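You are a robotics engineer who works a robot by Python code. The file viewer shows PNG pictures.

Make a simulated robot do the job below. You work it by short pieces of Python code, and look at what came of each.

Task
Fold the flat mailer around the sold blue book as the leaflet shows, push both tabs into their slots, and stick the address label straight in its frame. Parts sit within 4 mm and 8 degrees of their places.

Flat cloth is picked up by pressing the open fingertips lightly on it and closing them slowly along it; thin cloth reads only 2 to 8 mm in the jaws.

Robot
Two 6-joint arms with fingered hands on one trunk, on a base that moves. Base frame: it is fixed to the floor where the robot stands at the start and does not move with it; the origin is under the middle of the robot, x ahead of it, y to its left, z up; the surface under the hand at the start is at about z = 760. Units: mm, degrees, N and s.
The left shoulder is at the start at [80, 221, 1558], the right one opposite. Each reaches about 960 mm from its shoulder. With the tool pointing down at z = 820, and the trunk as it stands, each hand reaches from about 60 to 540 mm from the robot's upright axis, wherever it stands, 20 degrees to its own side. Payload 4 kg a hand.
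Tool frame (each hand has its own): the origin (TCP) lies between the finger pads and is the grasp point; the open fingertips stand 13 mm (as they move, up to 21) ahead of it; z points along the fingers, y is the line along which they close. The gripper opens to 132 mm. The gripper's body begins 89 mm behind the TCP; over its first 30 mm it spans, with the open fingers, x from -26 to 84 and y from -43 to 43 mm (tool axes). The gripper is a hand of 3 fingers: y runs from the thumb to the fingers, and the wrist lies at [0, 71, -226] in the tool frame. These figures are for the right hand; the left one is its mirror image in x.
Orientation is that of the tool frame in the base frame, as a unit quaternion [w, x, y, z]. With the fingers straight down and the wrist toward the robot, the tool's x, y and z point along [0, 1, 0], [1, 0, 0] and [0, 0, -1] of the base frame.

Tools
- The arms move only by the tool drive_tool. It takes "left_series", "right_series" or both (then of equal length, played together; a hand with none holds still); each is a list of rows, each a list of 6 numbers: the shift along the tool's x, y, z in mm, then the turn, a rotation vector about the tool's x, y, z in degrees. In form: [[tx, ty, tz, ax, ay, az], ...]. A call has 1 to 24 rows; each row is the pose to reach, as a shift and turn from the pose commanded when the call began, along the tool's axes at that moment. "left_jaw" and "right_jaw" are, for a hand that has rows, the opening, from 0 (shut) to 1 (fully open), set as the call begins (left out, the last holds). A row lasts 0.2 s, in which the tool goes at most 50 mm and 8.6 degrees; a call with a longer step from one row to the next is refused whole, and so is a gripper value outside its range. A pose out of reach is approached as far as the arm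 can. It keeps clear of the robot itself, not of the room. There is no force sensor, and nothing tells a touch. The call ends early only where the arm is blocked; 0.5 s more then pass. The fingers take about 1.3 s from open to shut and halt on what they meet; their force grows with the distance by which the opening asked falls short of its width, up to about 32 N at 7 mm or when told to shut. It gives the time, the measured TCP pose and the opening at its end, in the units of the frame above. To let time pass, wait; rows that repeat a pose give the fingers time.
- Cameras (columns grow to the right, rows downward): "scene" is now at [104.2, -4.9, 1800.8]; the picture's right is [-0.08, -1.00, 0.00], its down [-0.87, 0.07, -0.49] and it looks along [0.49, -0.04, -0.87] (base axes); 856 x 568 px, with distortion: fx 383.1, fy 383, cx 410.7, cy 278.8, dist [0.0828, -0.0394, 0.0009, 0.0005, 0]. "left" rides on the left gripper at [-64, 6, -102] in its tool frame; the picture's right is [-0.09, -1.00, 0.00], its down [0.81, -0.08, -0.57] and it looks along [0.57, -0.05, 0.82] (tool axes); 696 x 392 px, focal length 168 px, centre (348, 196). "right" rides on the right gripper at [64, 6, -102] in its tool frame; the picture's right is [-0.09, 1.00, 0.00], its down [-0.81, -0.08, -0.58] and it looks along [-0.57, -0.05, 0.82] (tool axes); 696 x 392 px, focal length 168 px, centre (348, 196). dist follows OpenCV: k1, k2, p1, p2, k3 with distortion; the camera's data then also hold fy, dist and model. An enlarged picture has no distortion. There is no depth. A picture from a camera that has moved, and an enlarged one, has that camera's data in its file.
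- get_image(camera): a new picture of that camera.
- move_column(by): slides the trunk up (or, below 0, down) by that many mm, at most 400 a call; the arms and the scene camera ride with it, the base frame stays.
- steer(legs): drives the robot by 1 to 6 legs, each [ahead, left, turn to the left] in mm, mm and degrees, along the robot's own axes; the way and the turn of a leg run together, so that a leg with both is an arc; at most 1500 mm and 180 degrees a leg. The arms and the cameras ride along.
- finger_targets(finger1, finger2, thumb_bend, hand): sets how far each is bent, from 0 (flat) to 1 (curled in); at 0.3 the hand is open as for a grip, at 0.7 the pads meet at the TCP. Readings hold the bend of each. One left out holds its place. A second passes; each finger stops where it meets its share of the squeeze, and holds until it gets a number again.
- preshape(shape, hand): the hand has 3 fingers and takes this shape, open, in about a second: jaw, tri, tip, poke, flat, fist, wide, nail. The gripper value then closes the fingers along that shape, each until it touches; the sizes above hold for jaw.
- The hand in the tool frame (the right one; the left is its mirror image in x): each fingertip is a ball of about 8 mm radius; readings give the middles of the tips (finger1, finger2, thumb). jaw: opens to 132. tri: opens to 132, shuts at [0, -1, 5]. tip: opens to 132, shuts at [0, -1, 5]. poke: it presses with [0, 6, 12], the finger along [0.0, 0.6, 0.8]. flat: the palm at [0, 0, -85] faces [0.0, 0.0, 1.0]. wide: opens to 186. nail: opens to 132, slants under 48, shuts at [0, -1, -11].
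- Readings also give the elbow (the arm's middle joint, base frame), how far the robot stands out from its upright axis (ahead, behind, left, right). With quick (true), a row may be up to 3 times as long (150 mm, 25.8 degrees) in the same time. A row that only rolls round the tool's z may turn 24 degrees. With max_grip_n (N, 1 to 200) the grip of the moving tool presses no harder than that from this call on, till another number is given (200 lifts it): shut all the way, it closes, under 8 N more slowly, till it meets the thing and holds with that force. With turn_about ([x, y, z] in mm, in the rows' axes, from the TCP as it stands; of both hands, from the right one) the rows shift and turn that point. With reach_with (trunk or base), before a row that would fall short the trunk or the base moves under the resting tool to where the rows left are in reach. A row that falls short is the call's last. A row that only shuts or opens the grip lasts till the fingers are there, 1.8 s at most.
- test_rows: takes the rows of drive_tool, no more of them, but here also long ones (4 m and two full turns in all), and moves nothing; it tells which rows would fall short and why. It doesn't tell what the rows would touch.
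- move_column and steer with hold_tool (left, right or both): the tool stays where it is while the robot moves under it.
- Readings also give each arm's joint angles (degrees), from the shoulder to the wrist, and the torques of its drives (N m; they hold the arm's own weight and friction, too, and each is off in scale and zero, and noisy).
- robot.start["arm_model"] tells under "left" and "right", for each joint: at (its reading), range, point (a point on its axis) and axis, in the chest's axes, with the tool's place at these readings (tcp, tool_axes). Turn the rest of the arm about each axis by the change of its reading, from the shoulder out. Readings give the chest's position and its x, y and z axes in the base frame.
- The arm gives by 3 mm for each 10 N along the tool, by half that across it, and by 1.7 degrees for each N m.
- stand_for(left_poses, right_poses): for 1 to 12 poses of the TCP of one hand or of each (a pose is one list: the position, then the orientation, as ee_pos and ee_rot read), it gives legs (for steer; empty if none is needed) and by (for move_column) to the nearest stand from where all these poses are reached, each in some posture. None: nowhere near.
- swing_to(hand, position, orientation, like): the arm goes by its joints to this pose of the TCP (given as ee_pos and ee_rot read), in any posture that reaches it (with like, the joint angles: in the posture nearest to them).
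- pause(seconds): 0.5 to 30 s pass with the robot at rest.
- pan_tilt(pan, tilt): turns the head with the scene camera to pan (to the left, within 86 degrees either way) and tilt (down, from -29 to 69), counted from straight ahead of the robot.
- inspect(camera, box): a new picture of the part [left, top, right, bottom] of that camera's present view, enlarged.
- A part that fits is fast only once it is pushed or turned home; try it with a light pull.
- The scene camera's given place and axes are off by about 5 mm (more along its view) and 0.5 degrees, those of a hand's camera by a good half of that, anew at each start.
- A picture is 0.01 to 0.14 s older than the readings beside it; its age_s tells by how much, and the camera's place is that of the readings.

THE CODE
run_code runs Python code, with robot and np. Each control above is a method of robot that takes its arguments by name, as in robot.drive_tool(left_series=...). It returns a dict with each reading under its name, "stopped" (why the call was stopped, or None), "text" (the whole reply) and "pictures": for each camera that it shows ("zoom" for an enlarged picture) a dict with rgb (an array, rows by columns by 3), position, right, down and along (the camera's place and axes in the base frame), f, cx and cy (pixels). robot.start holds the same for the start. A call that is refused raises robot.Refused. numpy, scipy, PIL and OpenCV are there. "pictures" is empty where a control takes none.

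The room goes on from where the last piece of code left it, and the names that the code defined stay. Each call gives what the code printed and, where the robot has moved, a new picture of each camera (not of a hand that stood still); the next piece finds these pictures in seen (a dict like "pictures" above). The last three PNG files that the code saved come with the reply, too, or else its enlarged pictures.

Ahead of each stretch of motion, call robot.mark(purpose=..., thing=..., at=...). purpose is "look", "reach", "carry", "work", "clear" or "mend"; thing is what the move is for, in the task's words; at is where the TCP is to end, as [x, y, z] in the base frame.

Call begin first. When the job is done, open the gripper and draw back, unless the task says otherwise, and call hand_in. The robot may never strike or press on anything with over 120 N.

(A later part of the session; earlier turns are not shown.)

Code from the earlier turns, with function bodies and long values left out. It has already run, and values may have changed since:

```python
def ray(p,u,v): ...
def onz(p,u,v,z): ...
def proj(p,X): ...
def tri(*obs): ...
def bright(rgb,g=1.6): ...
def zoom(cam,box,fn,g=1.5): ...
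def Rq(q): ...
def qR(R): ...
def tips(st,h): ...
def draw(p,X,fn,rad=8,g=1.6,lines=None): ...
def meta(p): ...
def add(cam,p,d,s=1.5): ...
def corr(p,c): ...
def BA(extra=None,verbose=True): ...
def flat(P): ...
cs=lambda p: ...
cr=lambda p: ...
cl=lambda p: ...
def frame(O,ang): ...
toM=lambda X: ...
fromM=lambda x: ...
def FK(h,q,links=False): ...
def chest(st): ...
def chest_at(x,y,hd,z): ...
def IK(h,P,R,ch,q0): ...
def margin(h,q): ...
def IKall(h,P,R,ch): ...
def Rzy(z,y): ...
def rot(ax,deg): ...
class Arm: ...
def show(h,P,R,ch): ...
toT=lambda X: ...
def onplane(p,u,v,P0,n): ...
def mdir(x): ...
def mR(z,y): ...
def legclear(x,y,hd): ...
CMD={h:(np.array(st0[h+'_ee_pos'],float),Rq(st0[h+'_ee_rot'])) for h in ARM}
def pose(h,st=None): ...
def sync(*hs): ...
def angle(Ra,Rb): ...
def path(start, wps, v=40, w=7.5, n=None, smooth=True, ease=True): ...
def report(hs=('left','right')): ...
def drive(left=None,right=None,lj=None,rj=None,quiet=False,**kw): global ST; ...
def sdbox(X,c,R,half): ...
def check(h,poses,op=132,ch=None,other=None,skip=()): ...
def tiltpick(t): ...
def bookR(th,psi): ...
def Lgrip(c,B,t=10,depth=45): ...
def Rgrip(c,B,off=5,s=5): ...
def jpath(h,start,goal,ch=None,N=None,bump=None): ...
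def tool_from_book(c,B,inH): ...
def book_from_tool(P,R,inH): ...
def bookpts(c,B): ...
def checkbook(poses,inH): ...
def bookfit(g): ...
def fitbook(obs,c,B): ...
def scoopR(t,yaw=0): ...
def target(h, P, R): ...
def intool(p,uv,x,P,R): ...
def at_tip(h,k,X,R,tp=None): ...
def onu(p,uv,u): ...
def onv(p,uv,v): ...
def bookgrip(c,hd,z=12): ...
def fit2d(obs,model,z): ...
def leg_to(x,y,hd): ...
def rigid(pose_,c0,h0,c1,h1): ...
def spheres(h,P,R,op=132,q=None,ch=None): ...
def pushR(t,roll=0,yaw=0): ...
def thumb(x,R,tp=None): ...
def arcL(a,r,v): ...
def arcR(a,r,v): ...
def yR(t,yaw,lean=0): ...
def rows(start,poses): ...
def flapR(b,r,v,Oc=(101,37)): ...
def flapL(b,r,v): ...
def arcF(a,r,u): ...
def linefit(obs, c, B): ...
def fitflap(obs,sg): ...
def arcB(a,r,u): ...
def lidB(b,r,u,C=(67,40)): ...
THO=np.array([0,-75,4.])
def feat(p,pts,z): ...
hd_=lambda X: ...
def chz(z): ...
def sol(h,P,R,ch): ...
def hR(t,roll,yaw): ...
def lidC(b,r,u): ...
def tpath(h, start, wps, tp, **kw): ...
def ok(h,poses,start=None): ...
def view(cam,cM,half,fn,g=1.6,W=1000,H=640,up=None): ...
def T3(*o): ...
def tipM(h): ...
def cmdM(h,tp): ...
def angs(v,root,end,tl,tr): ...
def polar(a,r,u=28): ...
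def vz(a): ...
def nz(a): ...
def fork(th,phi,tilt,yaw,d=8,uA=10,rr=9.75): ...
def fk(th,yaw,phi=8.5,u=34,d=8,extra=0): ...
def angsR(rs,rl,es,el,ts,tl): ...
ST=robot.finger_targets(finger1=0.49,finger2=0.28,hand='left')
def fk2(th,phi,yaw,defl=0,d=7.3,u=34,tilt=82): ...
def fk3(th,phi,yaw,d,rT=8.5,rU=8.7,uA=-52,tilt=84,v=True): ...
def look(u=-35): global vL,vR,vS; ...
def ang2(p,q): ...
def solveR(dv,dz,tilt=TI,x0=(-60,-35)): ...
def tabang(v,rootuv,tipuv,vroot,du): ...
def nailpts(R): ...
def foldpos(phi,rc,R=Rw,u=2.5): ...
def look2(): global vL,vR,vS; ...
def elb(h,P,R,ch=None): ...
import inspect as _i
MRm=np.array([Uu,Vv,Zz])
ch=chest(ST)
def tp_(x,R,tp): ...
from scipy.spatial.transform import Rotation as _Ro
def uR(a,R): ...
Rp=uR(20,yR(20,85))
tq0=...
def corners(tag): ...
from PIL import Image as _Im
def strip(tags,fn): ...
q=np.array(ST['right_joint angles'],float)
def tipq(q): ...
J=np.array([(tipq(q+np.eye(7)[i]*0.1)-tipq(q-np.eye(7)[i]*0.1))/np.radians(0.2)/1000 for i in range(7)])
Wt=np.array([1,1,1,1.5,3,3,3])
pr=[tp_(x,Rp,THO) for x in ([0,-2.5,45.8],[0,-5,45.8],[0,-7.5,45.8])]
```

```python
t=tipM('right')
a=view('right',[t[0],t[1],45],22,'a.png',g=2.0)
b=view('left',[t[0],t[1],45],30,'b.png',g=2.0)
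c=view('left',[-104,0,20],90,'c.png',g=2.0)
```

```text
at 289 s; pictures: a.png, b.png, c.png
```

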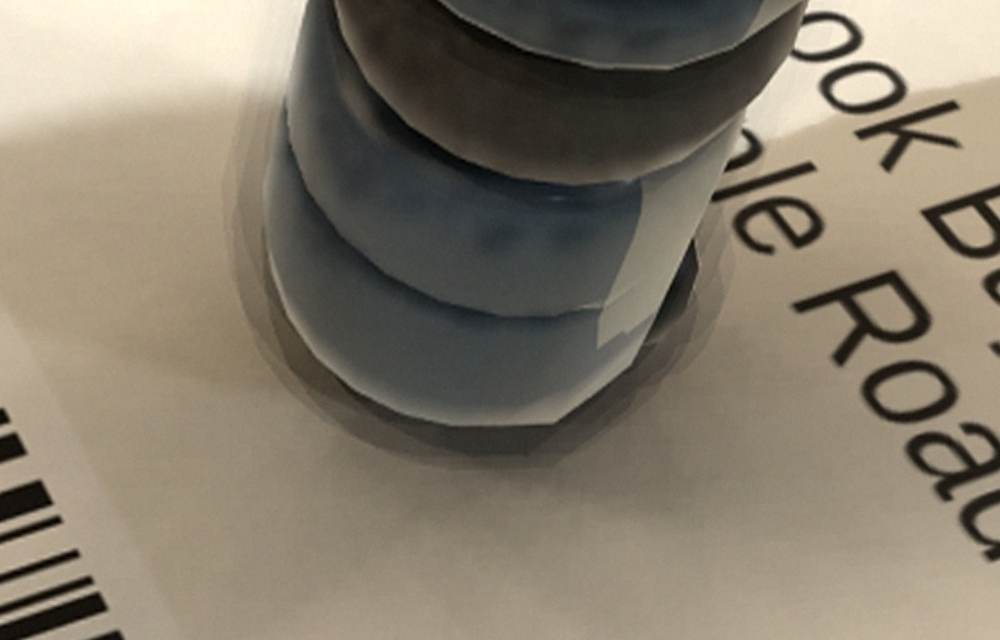

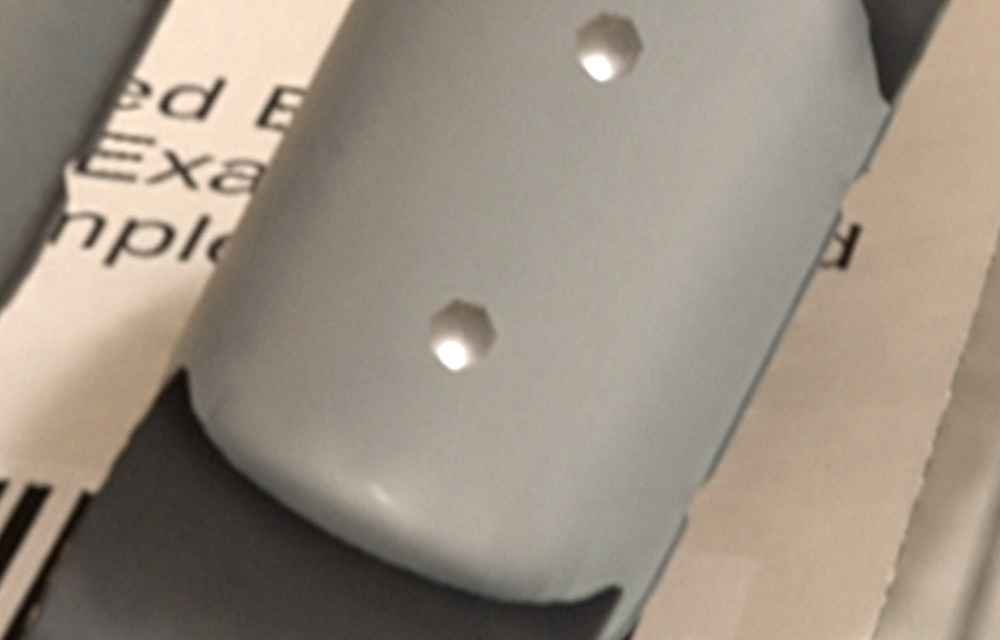

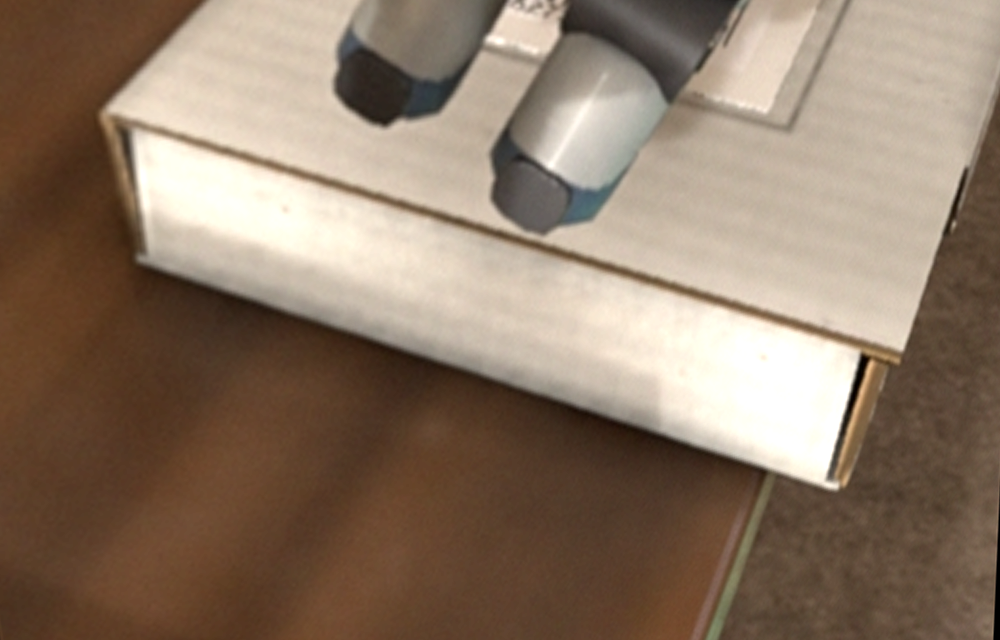

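```python
def zR(R,a): return R@_Ro.from_rotvec([0,0,np.radians(a)]).as_matrix()
F2=np.array([-12,41.5,5.]); F1=np.array([12,41.5,5.]); TH2=np.array([0,-42.5,4.])
for a in (-8.1,8.1):
    R=zR(uR(30,yR(0,90)),a); print(a,[np.round(MRm@R@x,1) for x in (F1,F2,TH2)])
for x,R in (([-290,30,190],hR(60,0,-65)),([-300,40,200],hR(62,0,-70)),([-280,40,210],hR(62,0,-70))):
    print(x,sol('left',fromM(x),R,ch), elb('left',fromM(x),R)); check('left',[(fromM(x),R)],132)
vF=view('scene',[0,-70,25],120,'s.png')
```

```text
-8.1 [array([-39.4, -12.9, -13.2]), array([-42.8,   7.7,  -1.3]), array([42.1,  7.2, -0.5])]
8.1 [array([-42.8,  -2.7,  -7.3]), array([-39.4,  17.9,   4.5]), array([42.1, -3.2, -6.5])]
[-290, 30, 190] (16, [27, 8, 89, 20, -99, -92]) ([27, 8, 90, 20, -100, -92], [155.0, 262.0, -365.0])
left 1 rows; margin (15, 0, [27, 8, 90, 20, -100, -92]) jump 0 end [27, 8, 90, 20, -100, -92] {'disp': (43, 0, 10)}
[-300, 40, 200] (14, [28, 13, 84, 22, -101, -98]) ([28, 13, 85, 22, -101, -98], [180.0, 277.0, -357.0])
left 1 rows; margin (14, 0, [28, 13, 85, 22, -101, -98]) jump 0 end [28, 13, 85, 22, -101, -98] {'disp': (49, 0, 10)}
[-280, 40, 210] (13, [26, 11, 88, 22, -102, -95]) ([26, 11, 89, 22, -103, -95], [173.0, 269.0, -360.0])
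left 1 rows; margin (12, 0, [26, 11, 89, 22, -103, -95]) jump 0 end [26, 11, 89, 22, -103, -95] {'disp': (65, 0, 10)}
at 289 s; pictures: s.png
```

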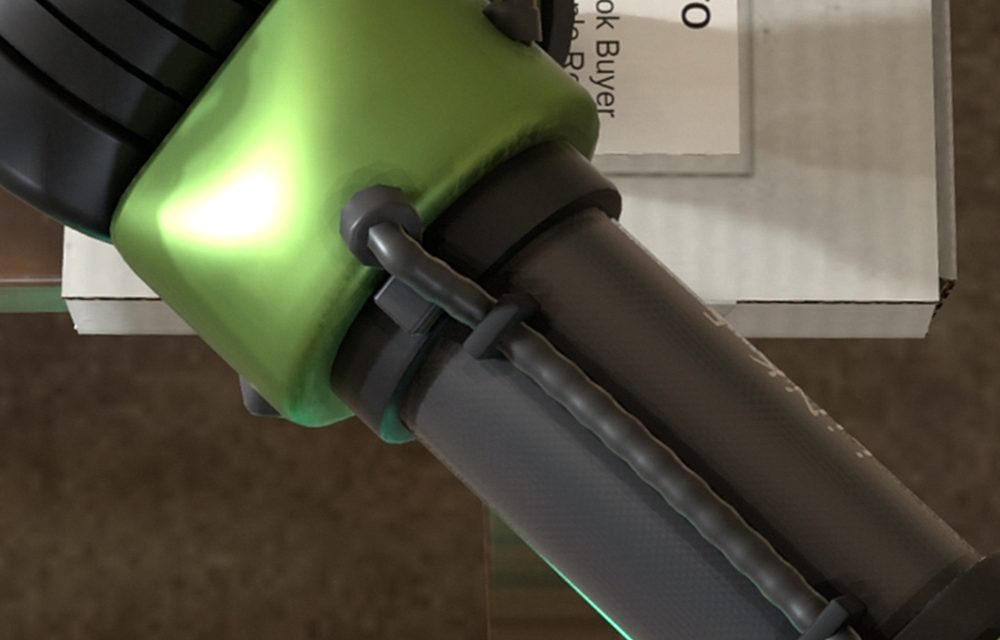

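```python
Rpu=zR(uR(30,yR(0,90)),-8.1)
pr1=[tp_(x,Rp,THO) for x in ([0,-9,54],[0,-16,64])]
s=pr1[-1]
print(np.round(toM(s[0])))
pr2=path(s,[(fromM([-35,-75,82]),zR(uR(26,yR(9,88)),-4)),(fromM([0,-106,58]),Rpu),(fromM([5,-102,31]),Rpu,18)],v=32,w=7)
n=len(pr2)
Rrest=hR(62,0,-70)
pl2=path(CMD['left'],[(fromM([-280,40,205]),Rrest)],n=min(n,6)); pl2=pl2+[pl2[-1]]*(n-len(pl2))
print(n,ok('right',pr1),ok('right',pr2,start=s),ok('left',pl2))
check('right',pr2,68,other=(pl2,132)); check('right',pr2[:3],132,other=(pl2[:3],132)); check('left',pl2,132)
for P,R in pr2: print(np.round(toM(P)),[np.round(toM(P+R@x)) for x in (F1,F2,TH2)])
pp=path(pr2[-1],[(fromM([5,-87,31]),Rpu,8),(fromM([-62,88,31]),Rpu,16)],v=16)
print(len(pp),ok('right',pp,start=pr2[-1])); check('right',pp,68,other=([pl2[-1]]*len(pp),132),skip=('book',))
```

```text
[-69. -20.  94.]
7 True True True
right 7 rows; margin (12, 4, [-58, -5, 85, -47, -103, -27]) jump 5 end [-57, -4, 80, -46, -99, -25] {'table': (42, 6, 5), 'book': (15, 6, 5), 'hand': (112, 0, (7, 5))}
right 3 rows; margin (15, 2, [-53, -3, 90, -40, -100, -32]) jump 5 end [-53, -3, 90, -40, -100, -32] {'table': (57, 0, 10), 'book': (17, 0, 10), 'hand': (94, 0, (7, 5))}
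left 7 rows; margin (13, 5, [26, 11, 88, 22, -102, -95]) jump 2 end [26, 11, 88, 22, -102, -95] {'disp': (55, 2, 11)}
[-62. -35.  93.] [array([-104.,  -46.,   96.]), array([-102.,  -24.,  105.]), array([-22., -31.,  76.])]
[-47. -58.  88.] [array([-89., -71.,  87.]), array([-89., -49.,  97.]), array([ -7., -53.,  75.])]
[-32. -79.  80.] [array([-73., -92.,  75.]), array([-74., -71.,  86.]), array([ 10., -73.,  72.])]
[ -10. -100.   68.] [array([ -50., -113.,   58.]), array([-52., -92.,  69.]), array([ 32., -93.,  64.])]
[   1. -105.   54.] [array([ -38., -118.,   40.]), array([-41., -98.,  52.]), array([ 44., -98.,  53.])]
[   5. -103.   38.] [array([ -34., -116.,   25.]), array([-38., -96.,  37.]), array([ 47., -96.,  38.])]
[   5. -102.   31.] [array([ -34., -115.,   18.]), array([-38., -94.,  30.]), array([ 47., -95.,  31.])]
15 right hand would fall short: row 15 (row 15: the arm is stretched; short by 12.0 mm and 0.0 degrees; the last pose is in reach with the trunk moved by -150.0 mm; with reach_with the robot looks for a place from which the rows are in reach)
right fingertips at 
right 15 rows; margin (16, 0, [-57, -4, 80, -47, -99, -25]) jump 8 end [-42, 29, 34, -52, -80, -24] {'table': (9, 14, 0), 'hand': (72, 14, (18, 5))}
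at 289 s; pictures: scene
```

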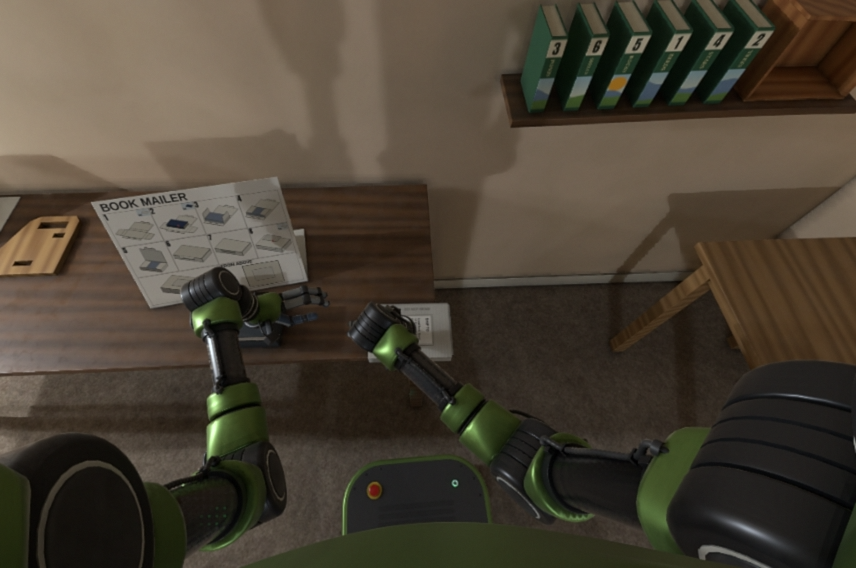

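```python
pr2=path(s,[(fromM([-35,-70,86]),zR(uR(26,yR(9,88)),-4)),(fromM([5,-103,66]),Rpu)],v=30,w=7)
n=len(pr2)
pl2=path(CMD['left'],[(fromM([-272,40,215]),Rrest)],n=n)
print(n,ok('right',pr1),ok('right',pr2,start=s),ok('left',pl2))
check('right',pr2,68,other=(pl2,132)); check('left',pl2,132); check('left',[(pl2[-1][0]-np.array([0,0,35]),Rrest)],132)
if ok('right',pr1) is True and ok('right',pr2,start=s) is True and ok('left',pl2) is True:
    robot.mark(purpose='clear',thing='address label',at=[float(x) for x in pr1[-1][0]])
    drive(right=pr1,quiet=True)
    robot.mark(purpose='reach',thing='mailer',at=[float(x) for x in fromM([5,-103,31])])
    drive(right=pr2,left=pl2,rj=68/186,lj=1.0)
    print([np.round(toM(x)) for x in tips(ST,'right')])
    vS=view('scene',[0,5,45],130,'s.png')
    vR=view('right',[0,-70,25],110,'r.png')
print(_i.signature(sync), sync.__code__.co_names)
```

```text
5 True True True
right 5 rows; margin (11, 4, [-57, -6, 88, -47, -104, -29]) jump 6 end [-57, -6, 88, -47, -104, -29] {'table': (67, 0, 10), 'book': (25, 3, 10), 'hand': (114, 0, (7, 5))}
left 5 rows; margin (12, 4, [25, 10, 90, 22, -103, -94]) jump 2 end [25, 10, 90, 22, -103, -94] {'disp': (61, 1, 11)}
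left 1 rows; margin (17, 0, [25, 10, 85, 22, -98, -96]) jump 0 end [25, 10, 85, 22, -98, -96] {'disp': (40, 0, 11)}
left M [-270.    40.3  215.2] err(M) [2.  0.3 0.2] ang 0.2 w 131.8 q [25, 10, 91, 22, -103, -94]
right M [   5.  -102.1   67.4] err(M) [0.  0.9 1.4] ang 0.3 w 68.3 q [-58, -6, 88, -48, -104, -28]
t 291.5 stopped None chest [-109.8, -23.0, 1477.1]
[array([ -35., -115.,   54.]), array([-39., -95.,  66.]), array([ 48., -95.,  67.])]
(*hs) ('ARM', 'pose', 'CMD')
at 292 s; pictures: scene, right, left, s.png, r.png
```

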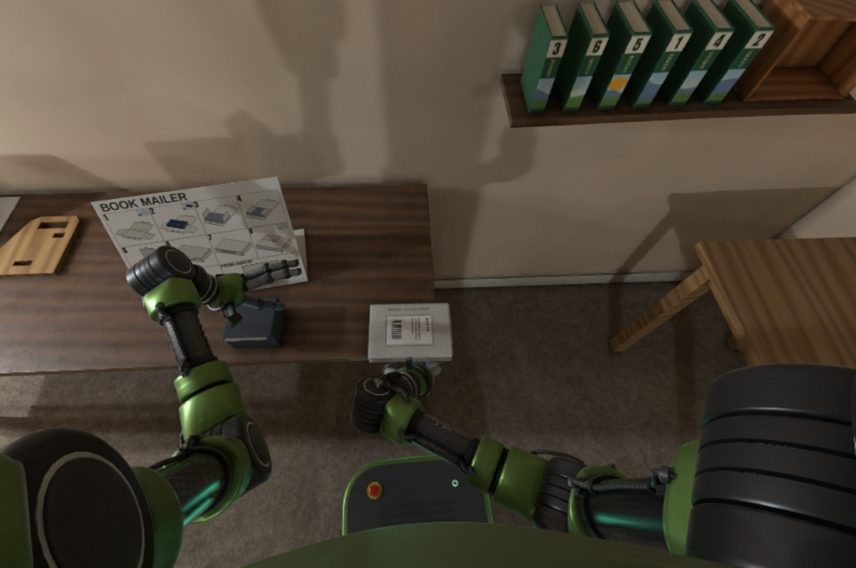

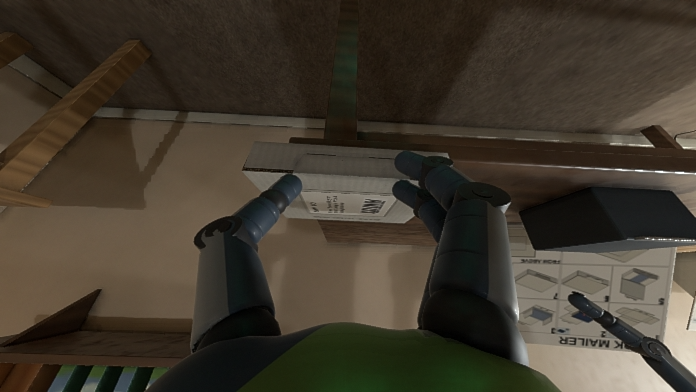

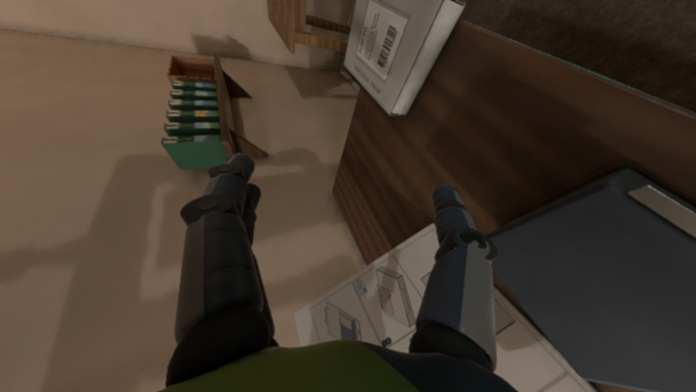

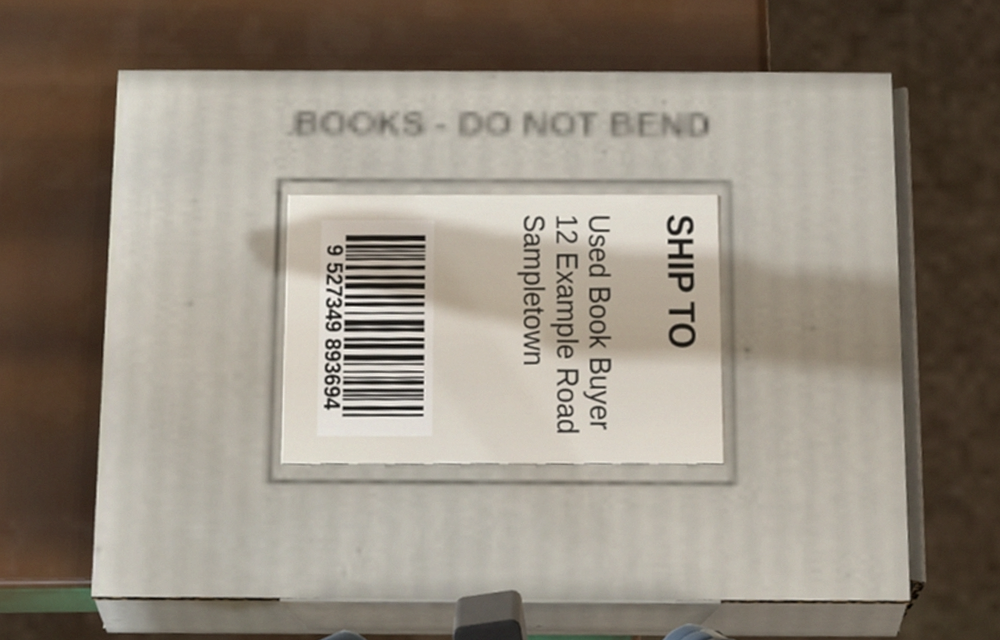

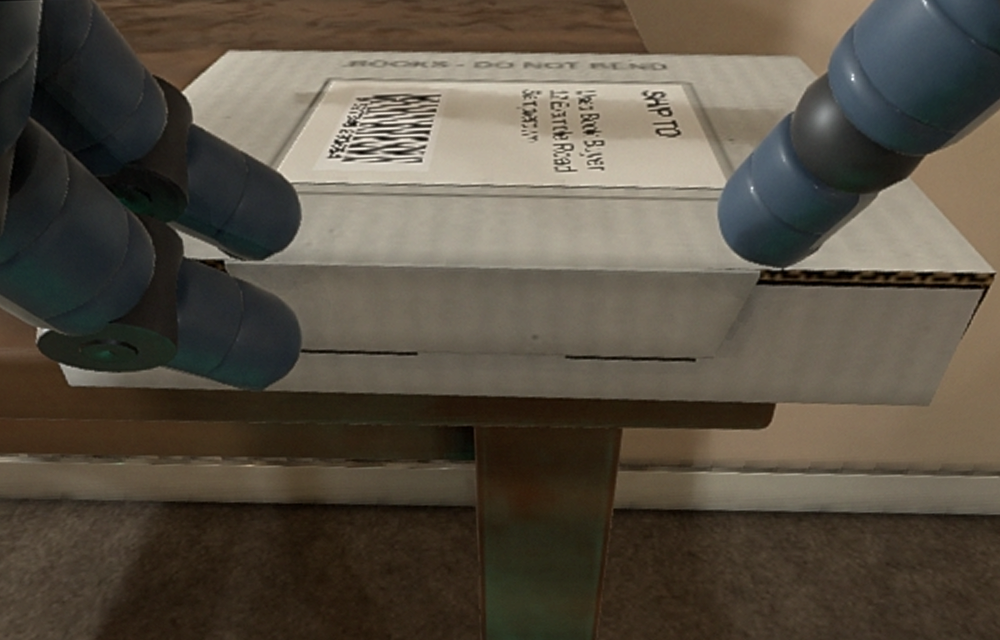

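```python
a=view('right',[104,-70,22],35,'a.png',g=1.8)
b=view('scene',[104,-66,25],25,'b.png',g=1.8)
c=view('scene',[106,78,38],25,'c.png',g=1.8)
```

```text
at 292 s; pictures: a.png, b.png, c.png
```

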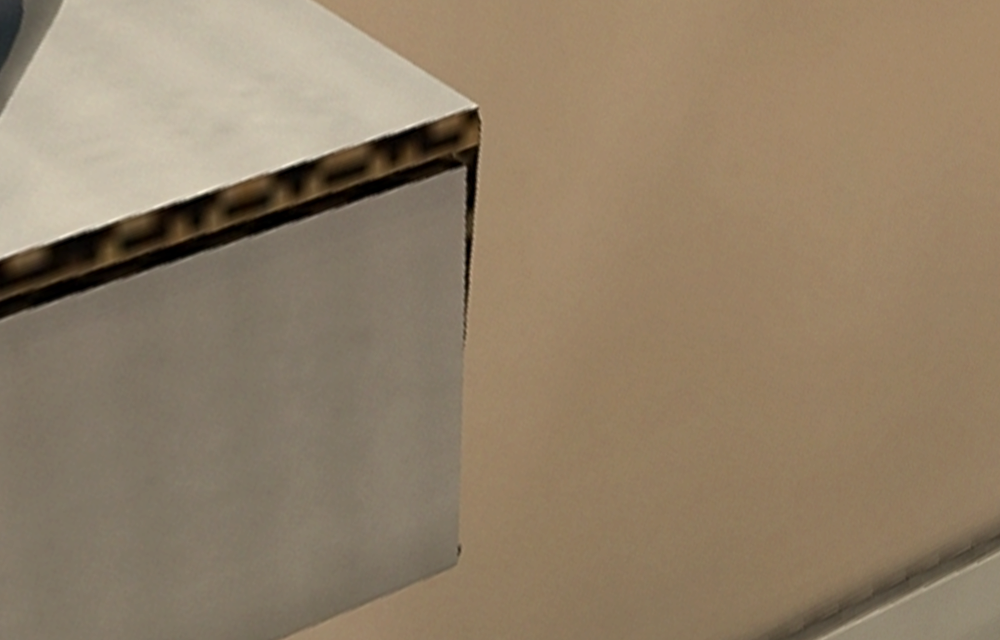

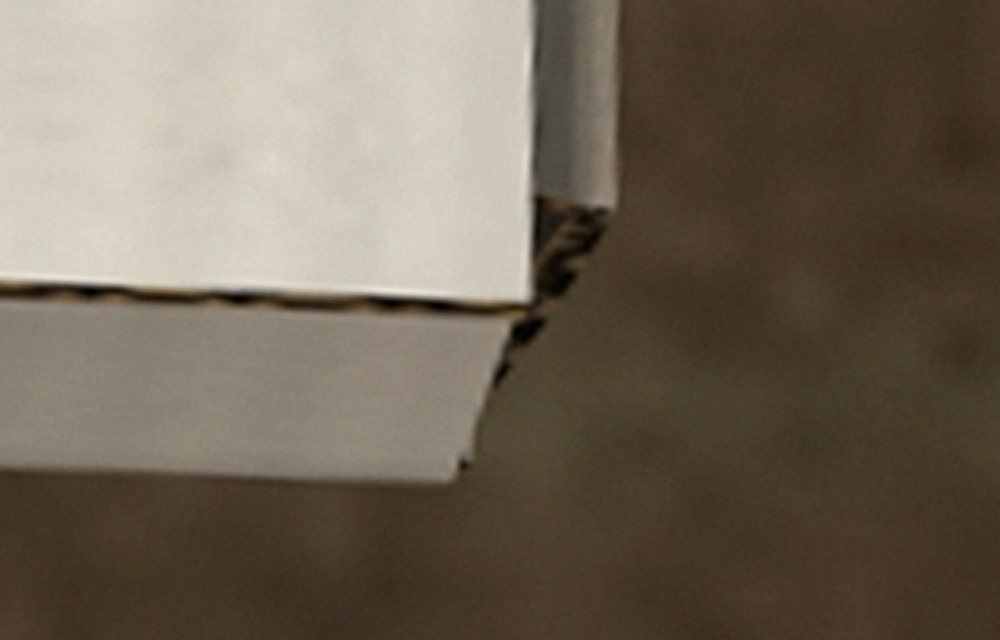

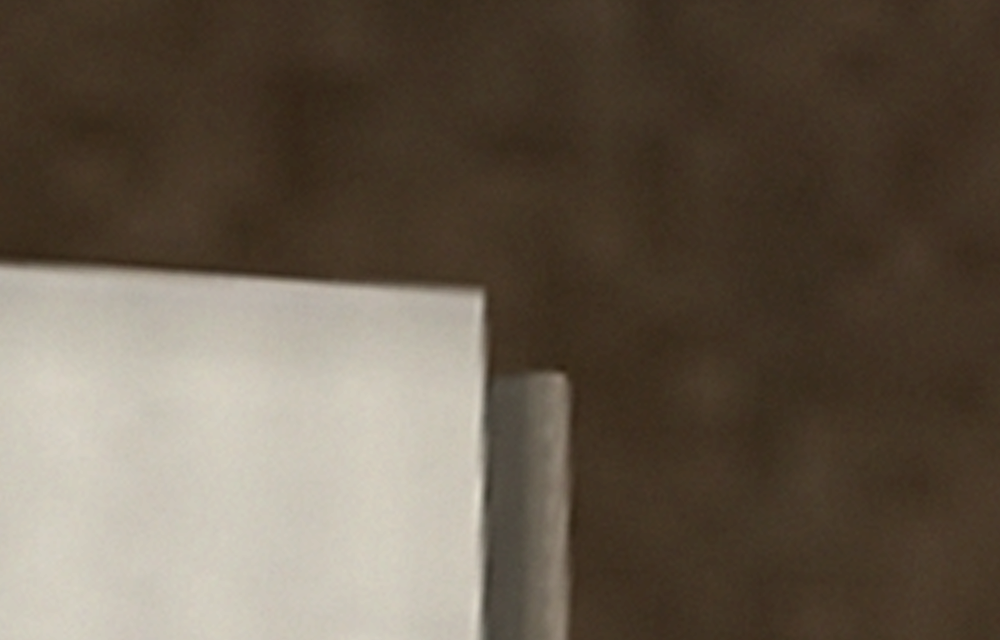

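```python
a2=view('left',[-104,-66,20],35,'a.png',g=1.8)
b2=view('scene',[-104,-66,25],25,'b.png',g=1.8)
c2_=view('left',[-104,78,20],35,'c.png',g=1.8)
```

```text
at 292 s; pictures: a.png, b.png, c.png
```

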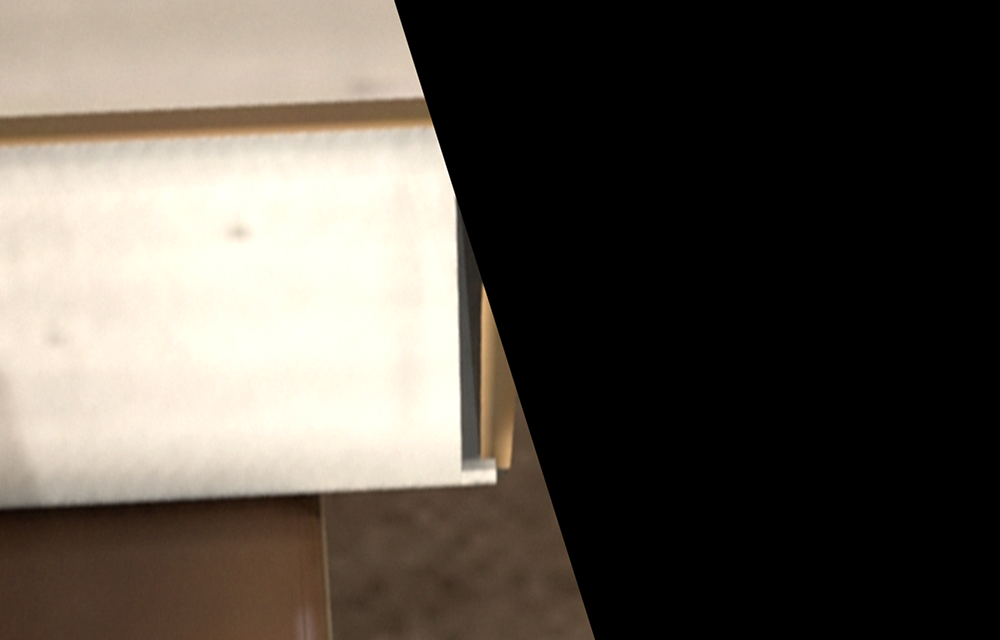

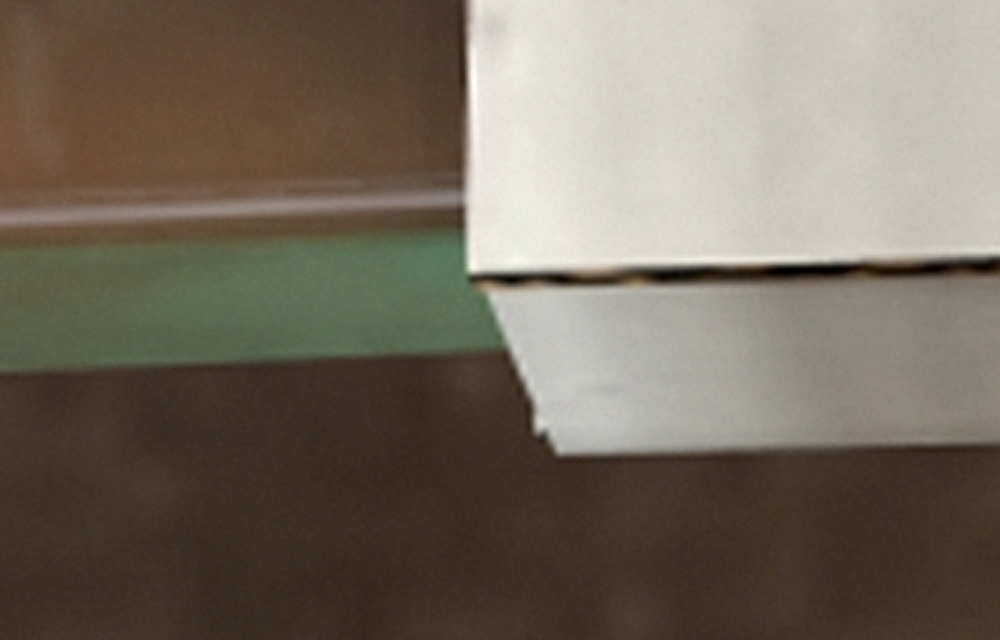

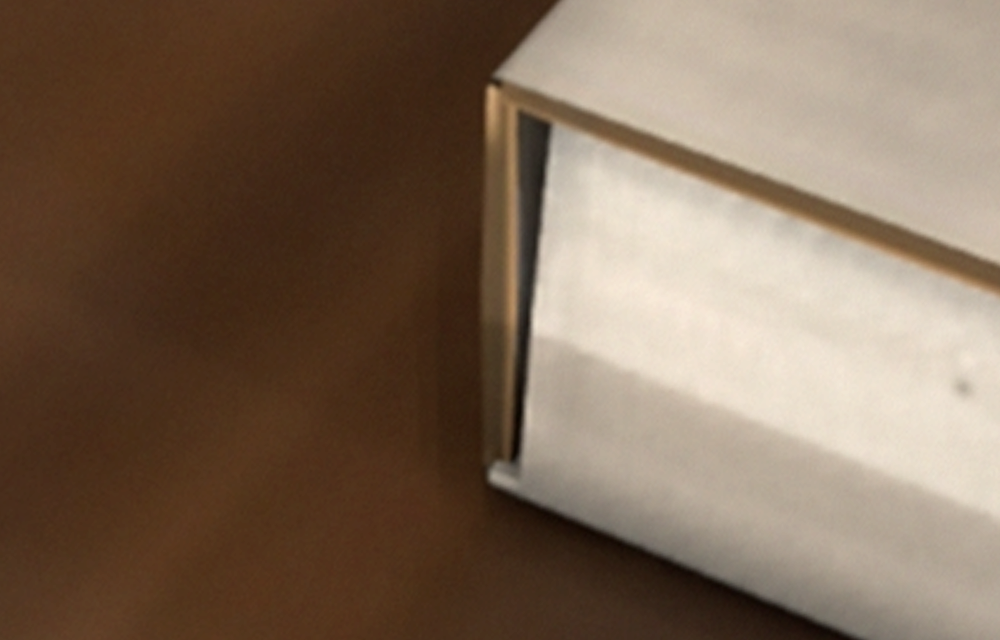

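```python
print('camL',toM(c2_['position']),'camS',toM(b2['position']),'camR',toM(a['position']))
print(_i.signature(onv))
def edge(vw,p0,p1,z0):
    B=toM(onz(vw,p0[0],p0[1],760+z0))
    T=onv(vw,p1,B[1])
    return np.round(B,1),np.round(T,1)
print('left wall back edge',edge(c2_,(526,470),(552,125),2.5))
print('back wall outer edge',edge(c2_,(486,465),(486,88),2.5))
print('left wall front edge',edge(a2,(462,468),(457,197),2.5))
print('lid back-left',toM(onz(c2_,495,80,799.5)))
print('front wall inner edge',edge(a2,(481,457),(484,285),2.5))
```

```text
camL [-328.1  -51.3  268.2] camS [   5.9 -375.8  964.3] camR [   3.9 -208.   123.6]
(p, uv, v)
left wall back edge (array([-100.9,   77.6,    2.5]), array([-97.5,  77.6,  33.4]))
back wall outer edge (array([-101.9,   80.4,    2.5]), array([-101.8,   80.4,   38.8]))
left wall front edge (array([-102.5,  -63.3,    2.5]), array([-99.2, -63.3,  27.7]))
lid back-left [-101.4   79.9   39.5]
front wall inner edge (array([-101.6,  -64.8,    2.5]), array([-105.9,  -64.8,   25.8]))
at 292 s; pictures: none, as the robot has not moved
```

```python
robot.mark(purpose='reach',thing='mailer',at=[float(x) for x in fromM([5,-103,31])])
ST=robot.move_column(by=-35)
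for h in ('left','right'):
    CMD[h]=(CMD[h][0]-np.array([0,0,35.]),CMD[h][1])
report()
print([np.round(toM(x),1) for x in tips(ST,'right')])
pp=path(CMD['right'],[(fromM([5,-87,31]),Rpu,8),(fromM([-62,88,31]),Rpu,16)],v=16)
print(len(pp),ok('right',pp)); check('right',pp,68,other=([CMD['left']]*len(pp),132),skip=('book',))
vR=view('right',[0,-70,25],110,'r.png')
```

```text
left M [-268.8   41.   179.1] err(M) [ 3.2  1.  -0.9] ang 0.2 w 131.8 q [25, 10, 91, 22, -103, -94]
right M [   5.8 -102.6   31.7] err(M) [0.8 0.4 0.7] ang 0.3 w 68.3 q [-58, -6, 88, -47, -104, -28]
t 292.6 stopped None chest [-109.7, -22.9, 1445.7]
[array([ -34.5, -115.5,   18.3]), array([-37.8, -95.1,  30.6]), array([ 48.4, -95.3,  31.7])]
15 True
right 15 rows; margin (12, 0, [-57, -5, 87, -47, -103, -29]) jump 6 end [-42, 24, 48, -51, -86, -32] {'table': (9, 14, 0), 'hand': (59, 14, (18, 5))}
at 293 s; pictures: scene, right, left, r.png
```

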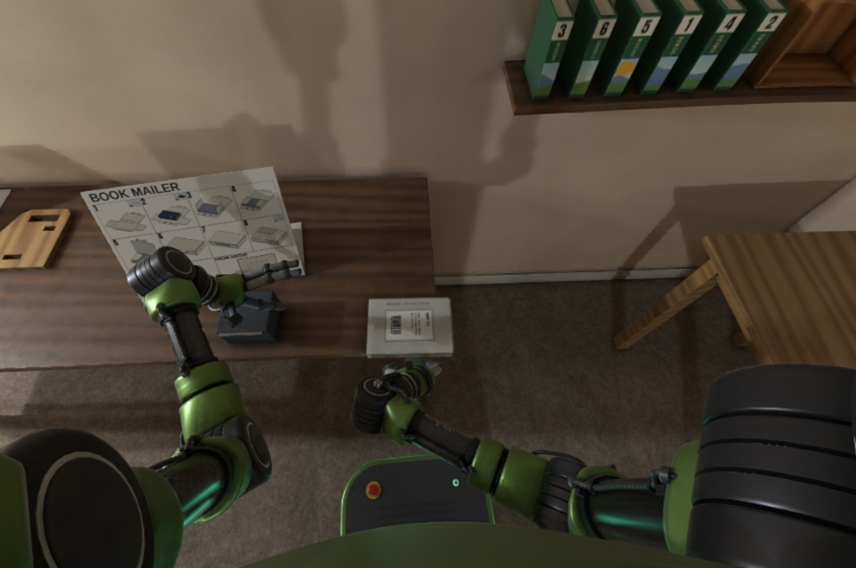

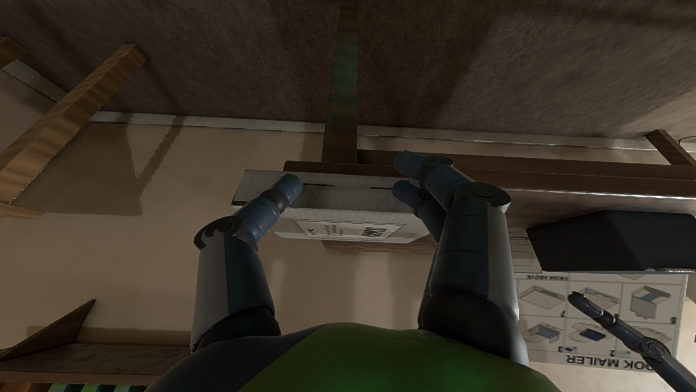

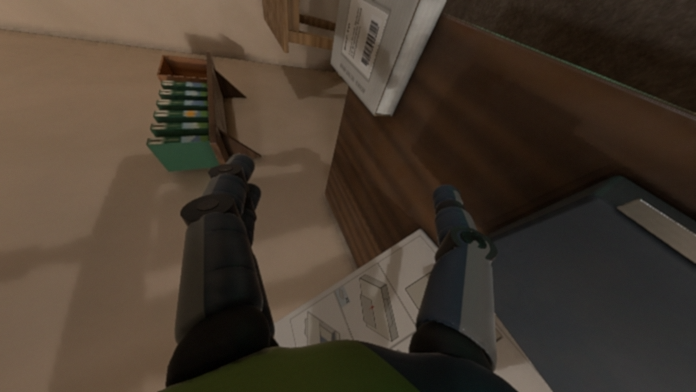

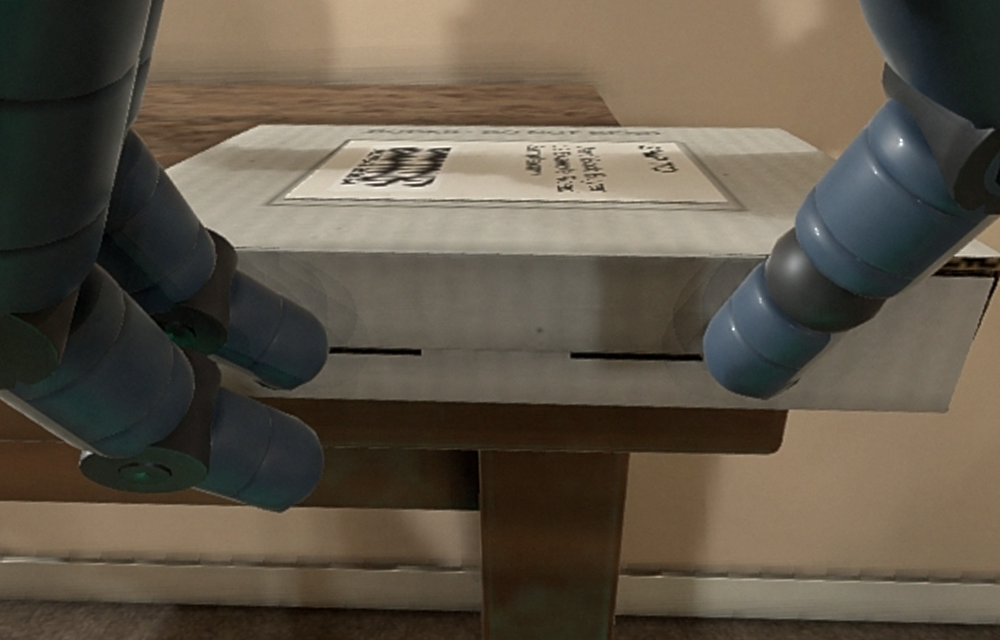

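```python
if ok('right',pp) is True:
    robot.mark(purpose='carry',thing='mailer',at=[float(x) for x in pp[-1][0]])
    drive(right=pp[:7])
    print([np.round(toM(x),1) for x in tips(ST,'right')])
    vS=view('scene',[-20,60,30],170,'s.png')
    vR=view('right',toM(CMD['right'][0])+np.array([0,20,-5]),110,'r.png')
```

```text
right M [-15.  -38.6  32.3] err(M) [-1.6  0.   1.3] ang 0.3 w 67.5 q [-51, 2, 79, -49, -99, -33]
t 294.5 stopped None chest [-109.2, -22.6, 1445.7]
[array([-55.3, -51.5,  19. ]), array([-58.6, -31. ,  31.2]), array([ 27.6, -31.9,  32.9])]
at 294 s; pictures: scene, right, s.png, r.png
```

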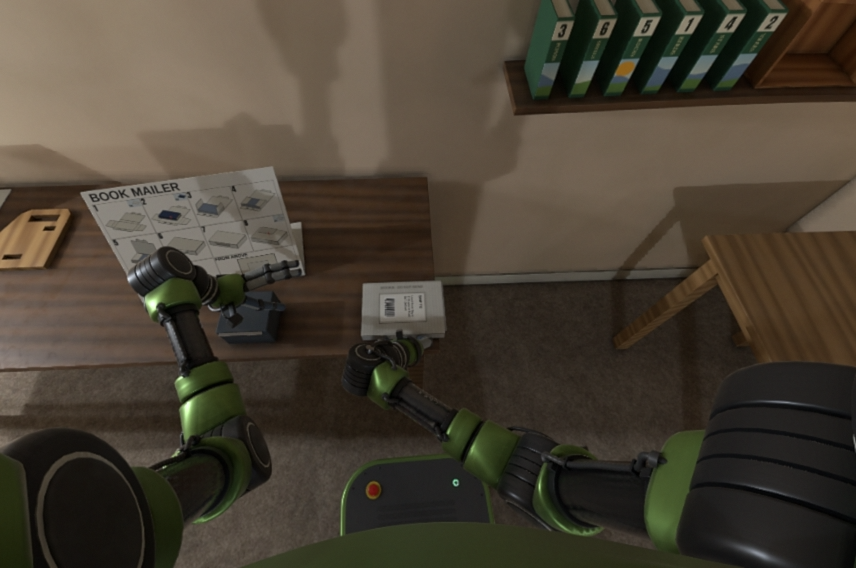

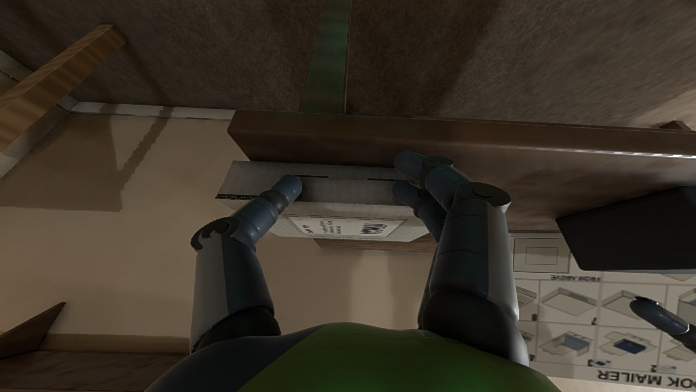

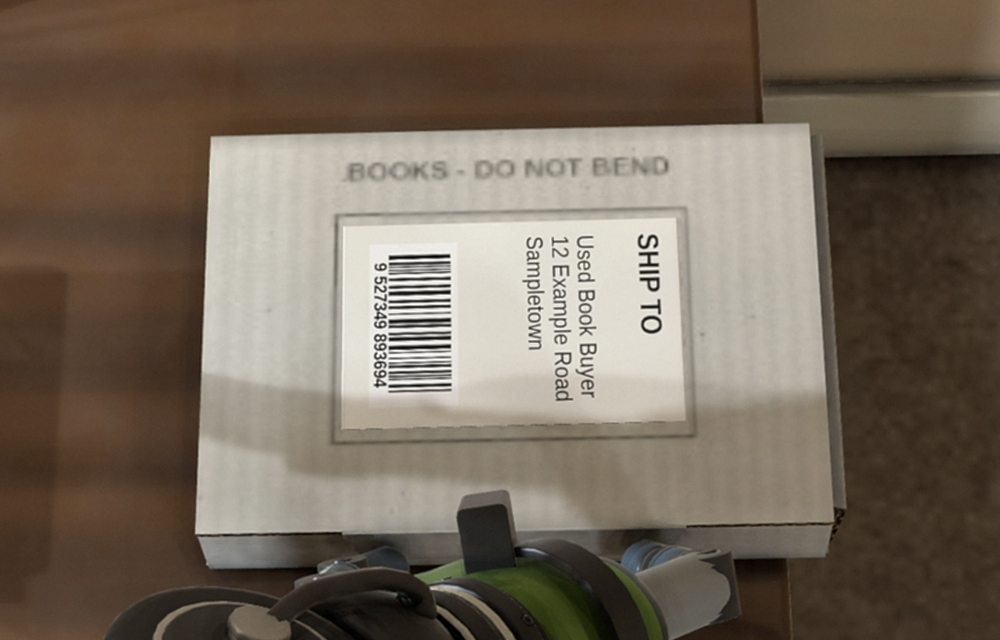

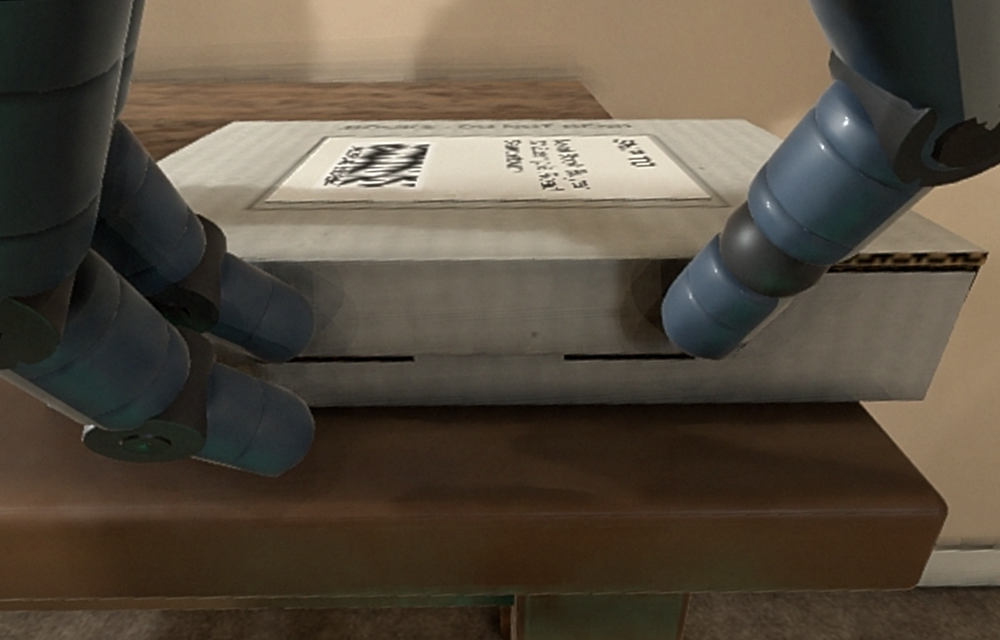

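```python
if ok('right',pp[7:]) is True:
    robot.mark(purpose='carry',thing='mailer',at=[float(x) for x in pp[-1][0]])
    drive(right=pp[7:])
    print([np.round(toM(x),1) for x in tips(ST,'right')])
    vS=view('scene',[-60,170,30],170,'s.png')
    vL=view('left',[-165,175,20],110,'l.png')
    vR=view('right',toM(CMD['right'][0])+np.array([0,20,-5]),110,'r.png')
```

```text
right M [-63.4  88.7  32.8] err(M) [-1.4  0.7  1.8] ang 0.2 w 67.3 q [-43, 24, 50, -51, -87, -32]
t 296.5 stopped None chest [-109.6, -22.3, 1444.8]
[array([-103.7,   75.8,   19.5]), array([-107. ,   96.2,   31.8]), array([-22.4,  95.7,  32.4])]
at 297 s; pictures: scene, right, s.png, l.png, r.png
```

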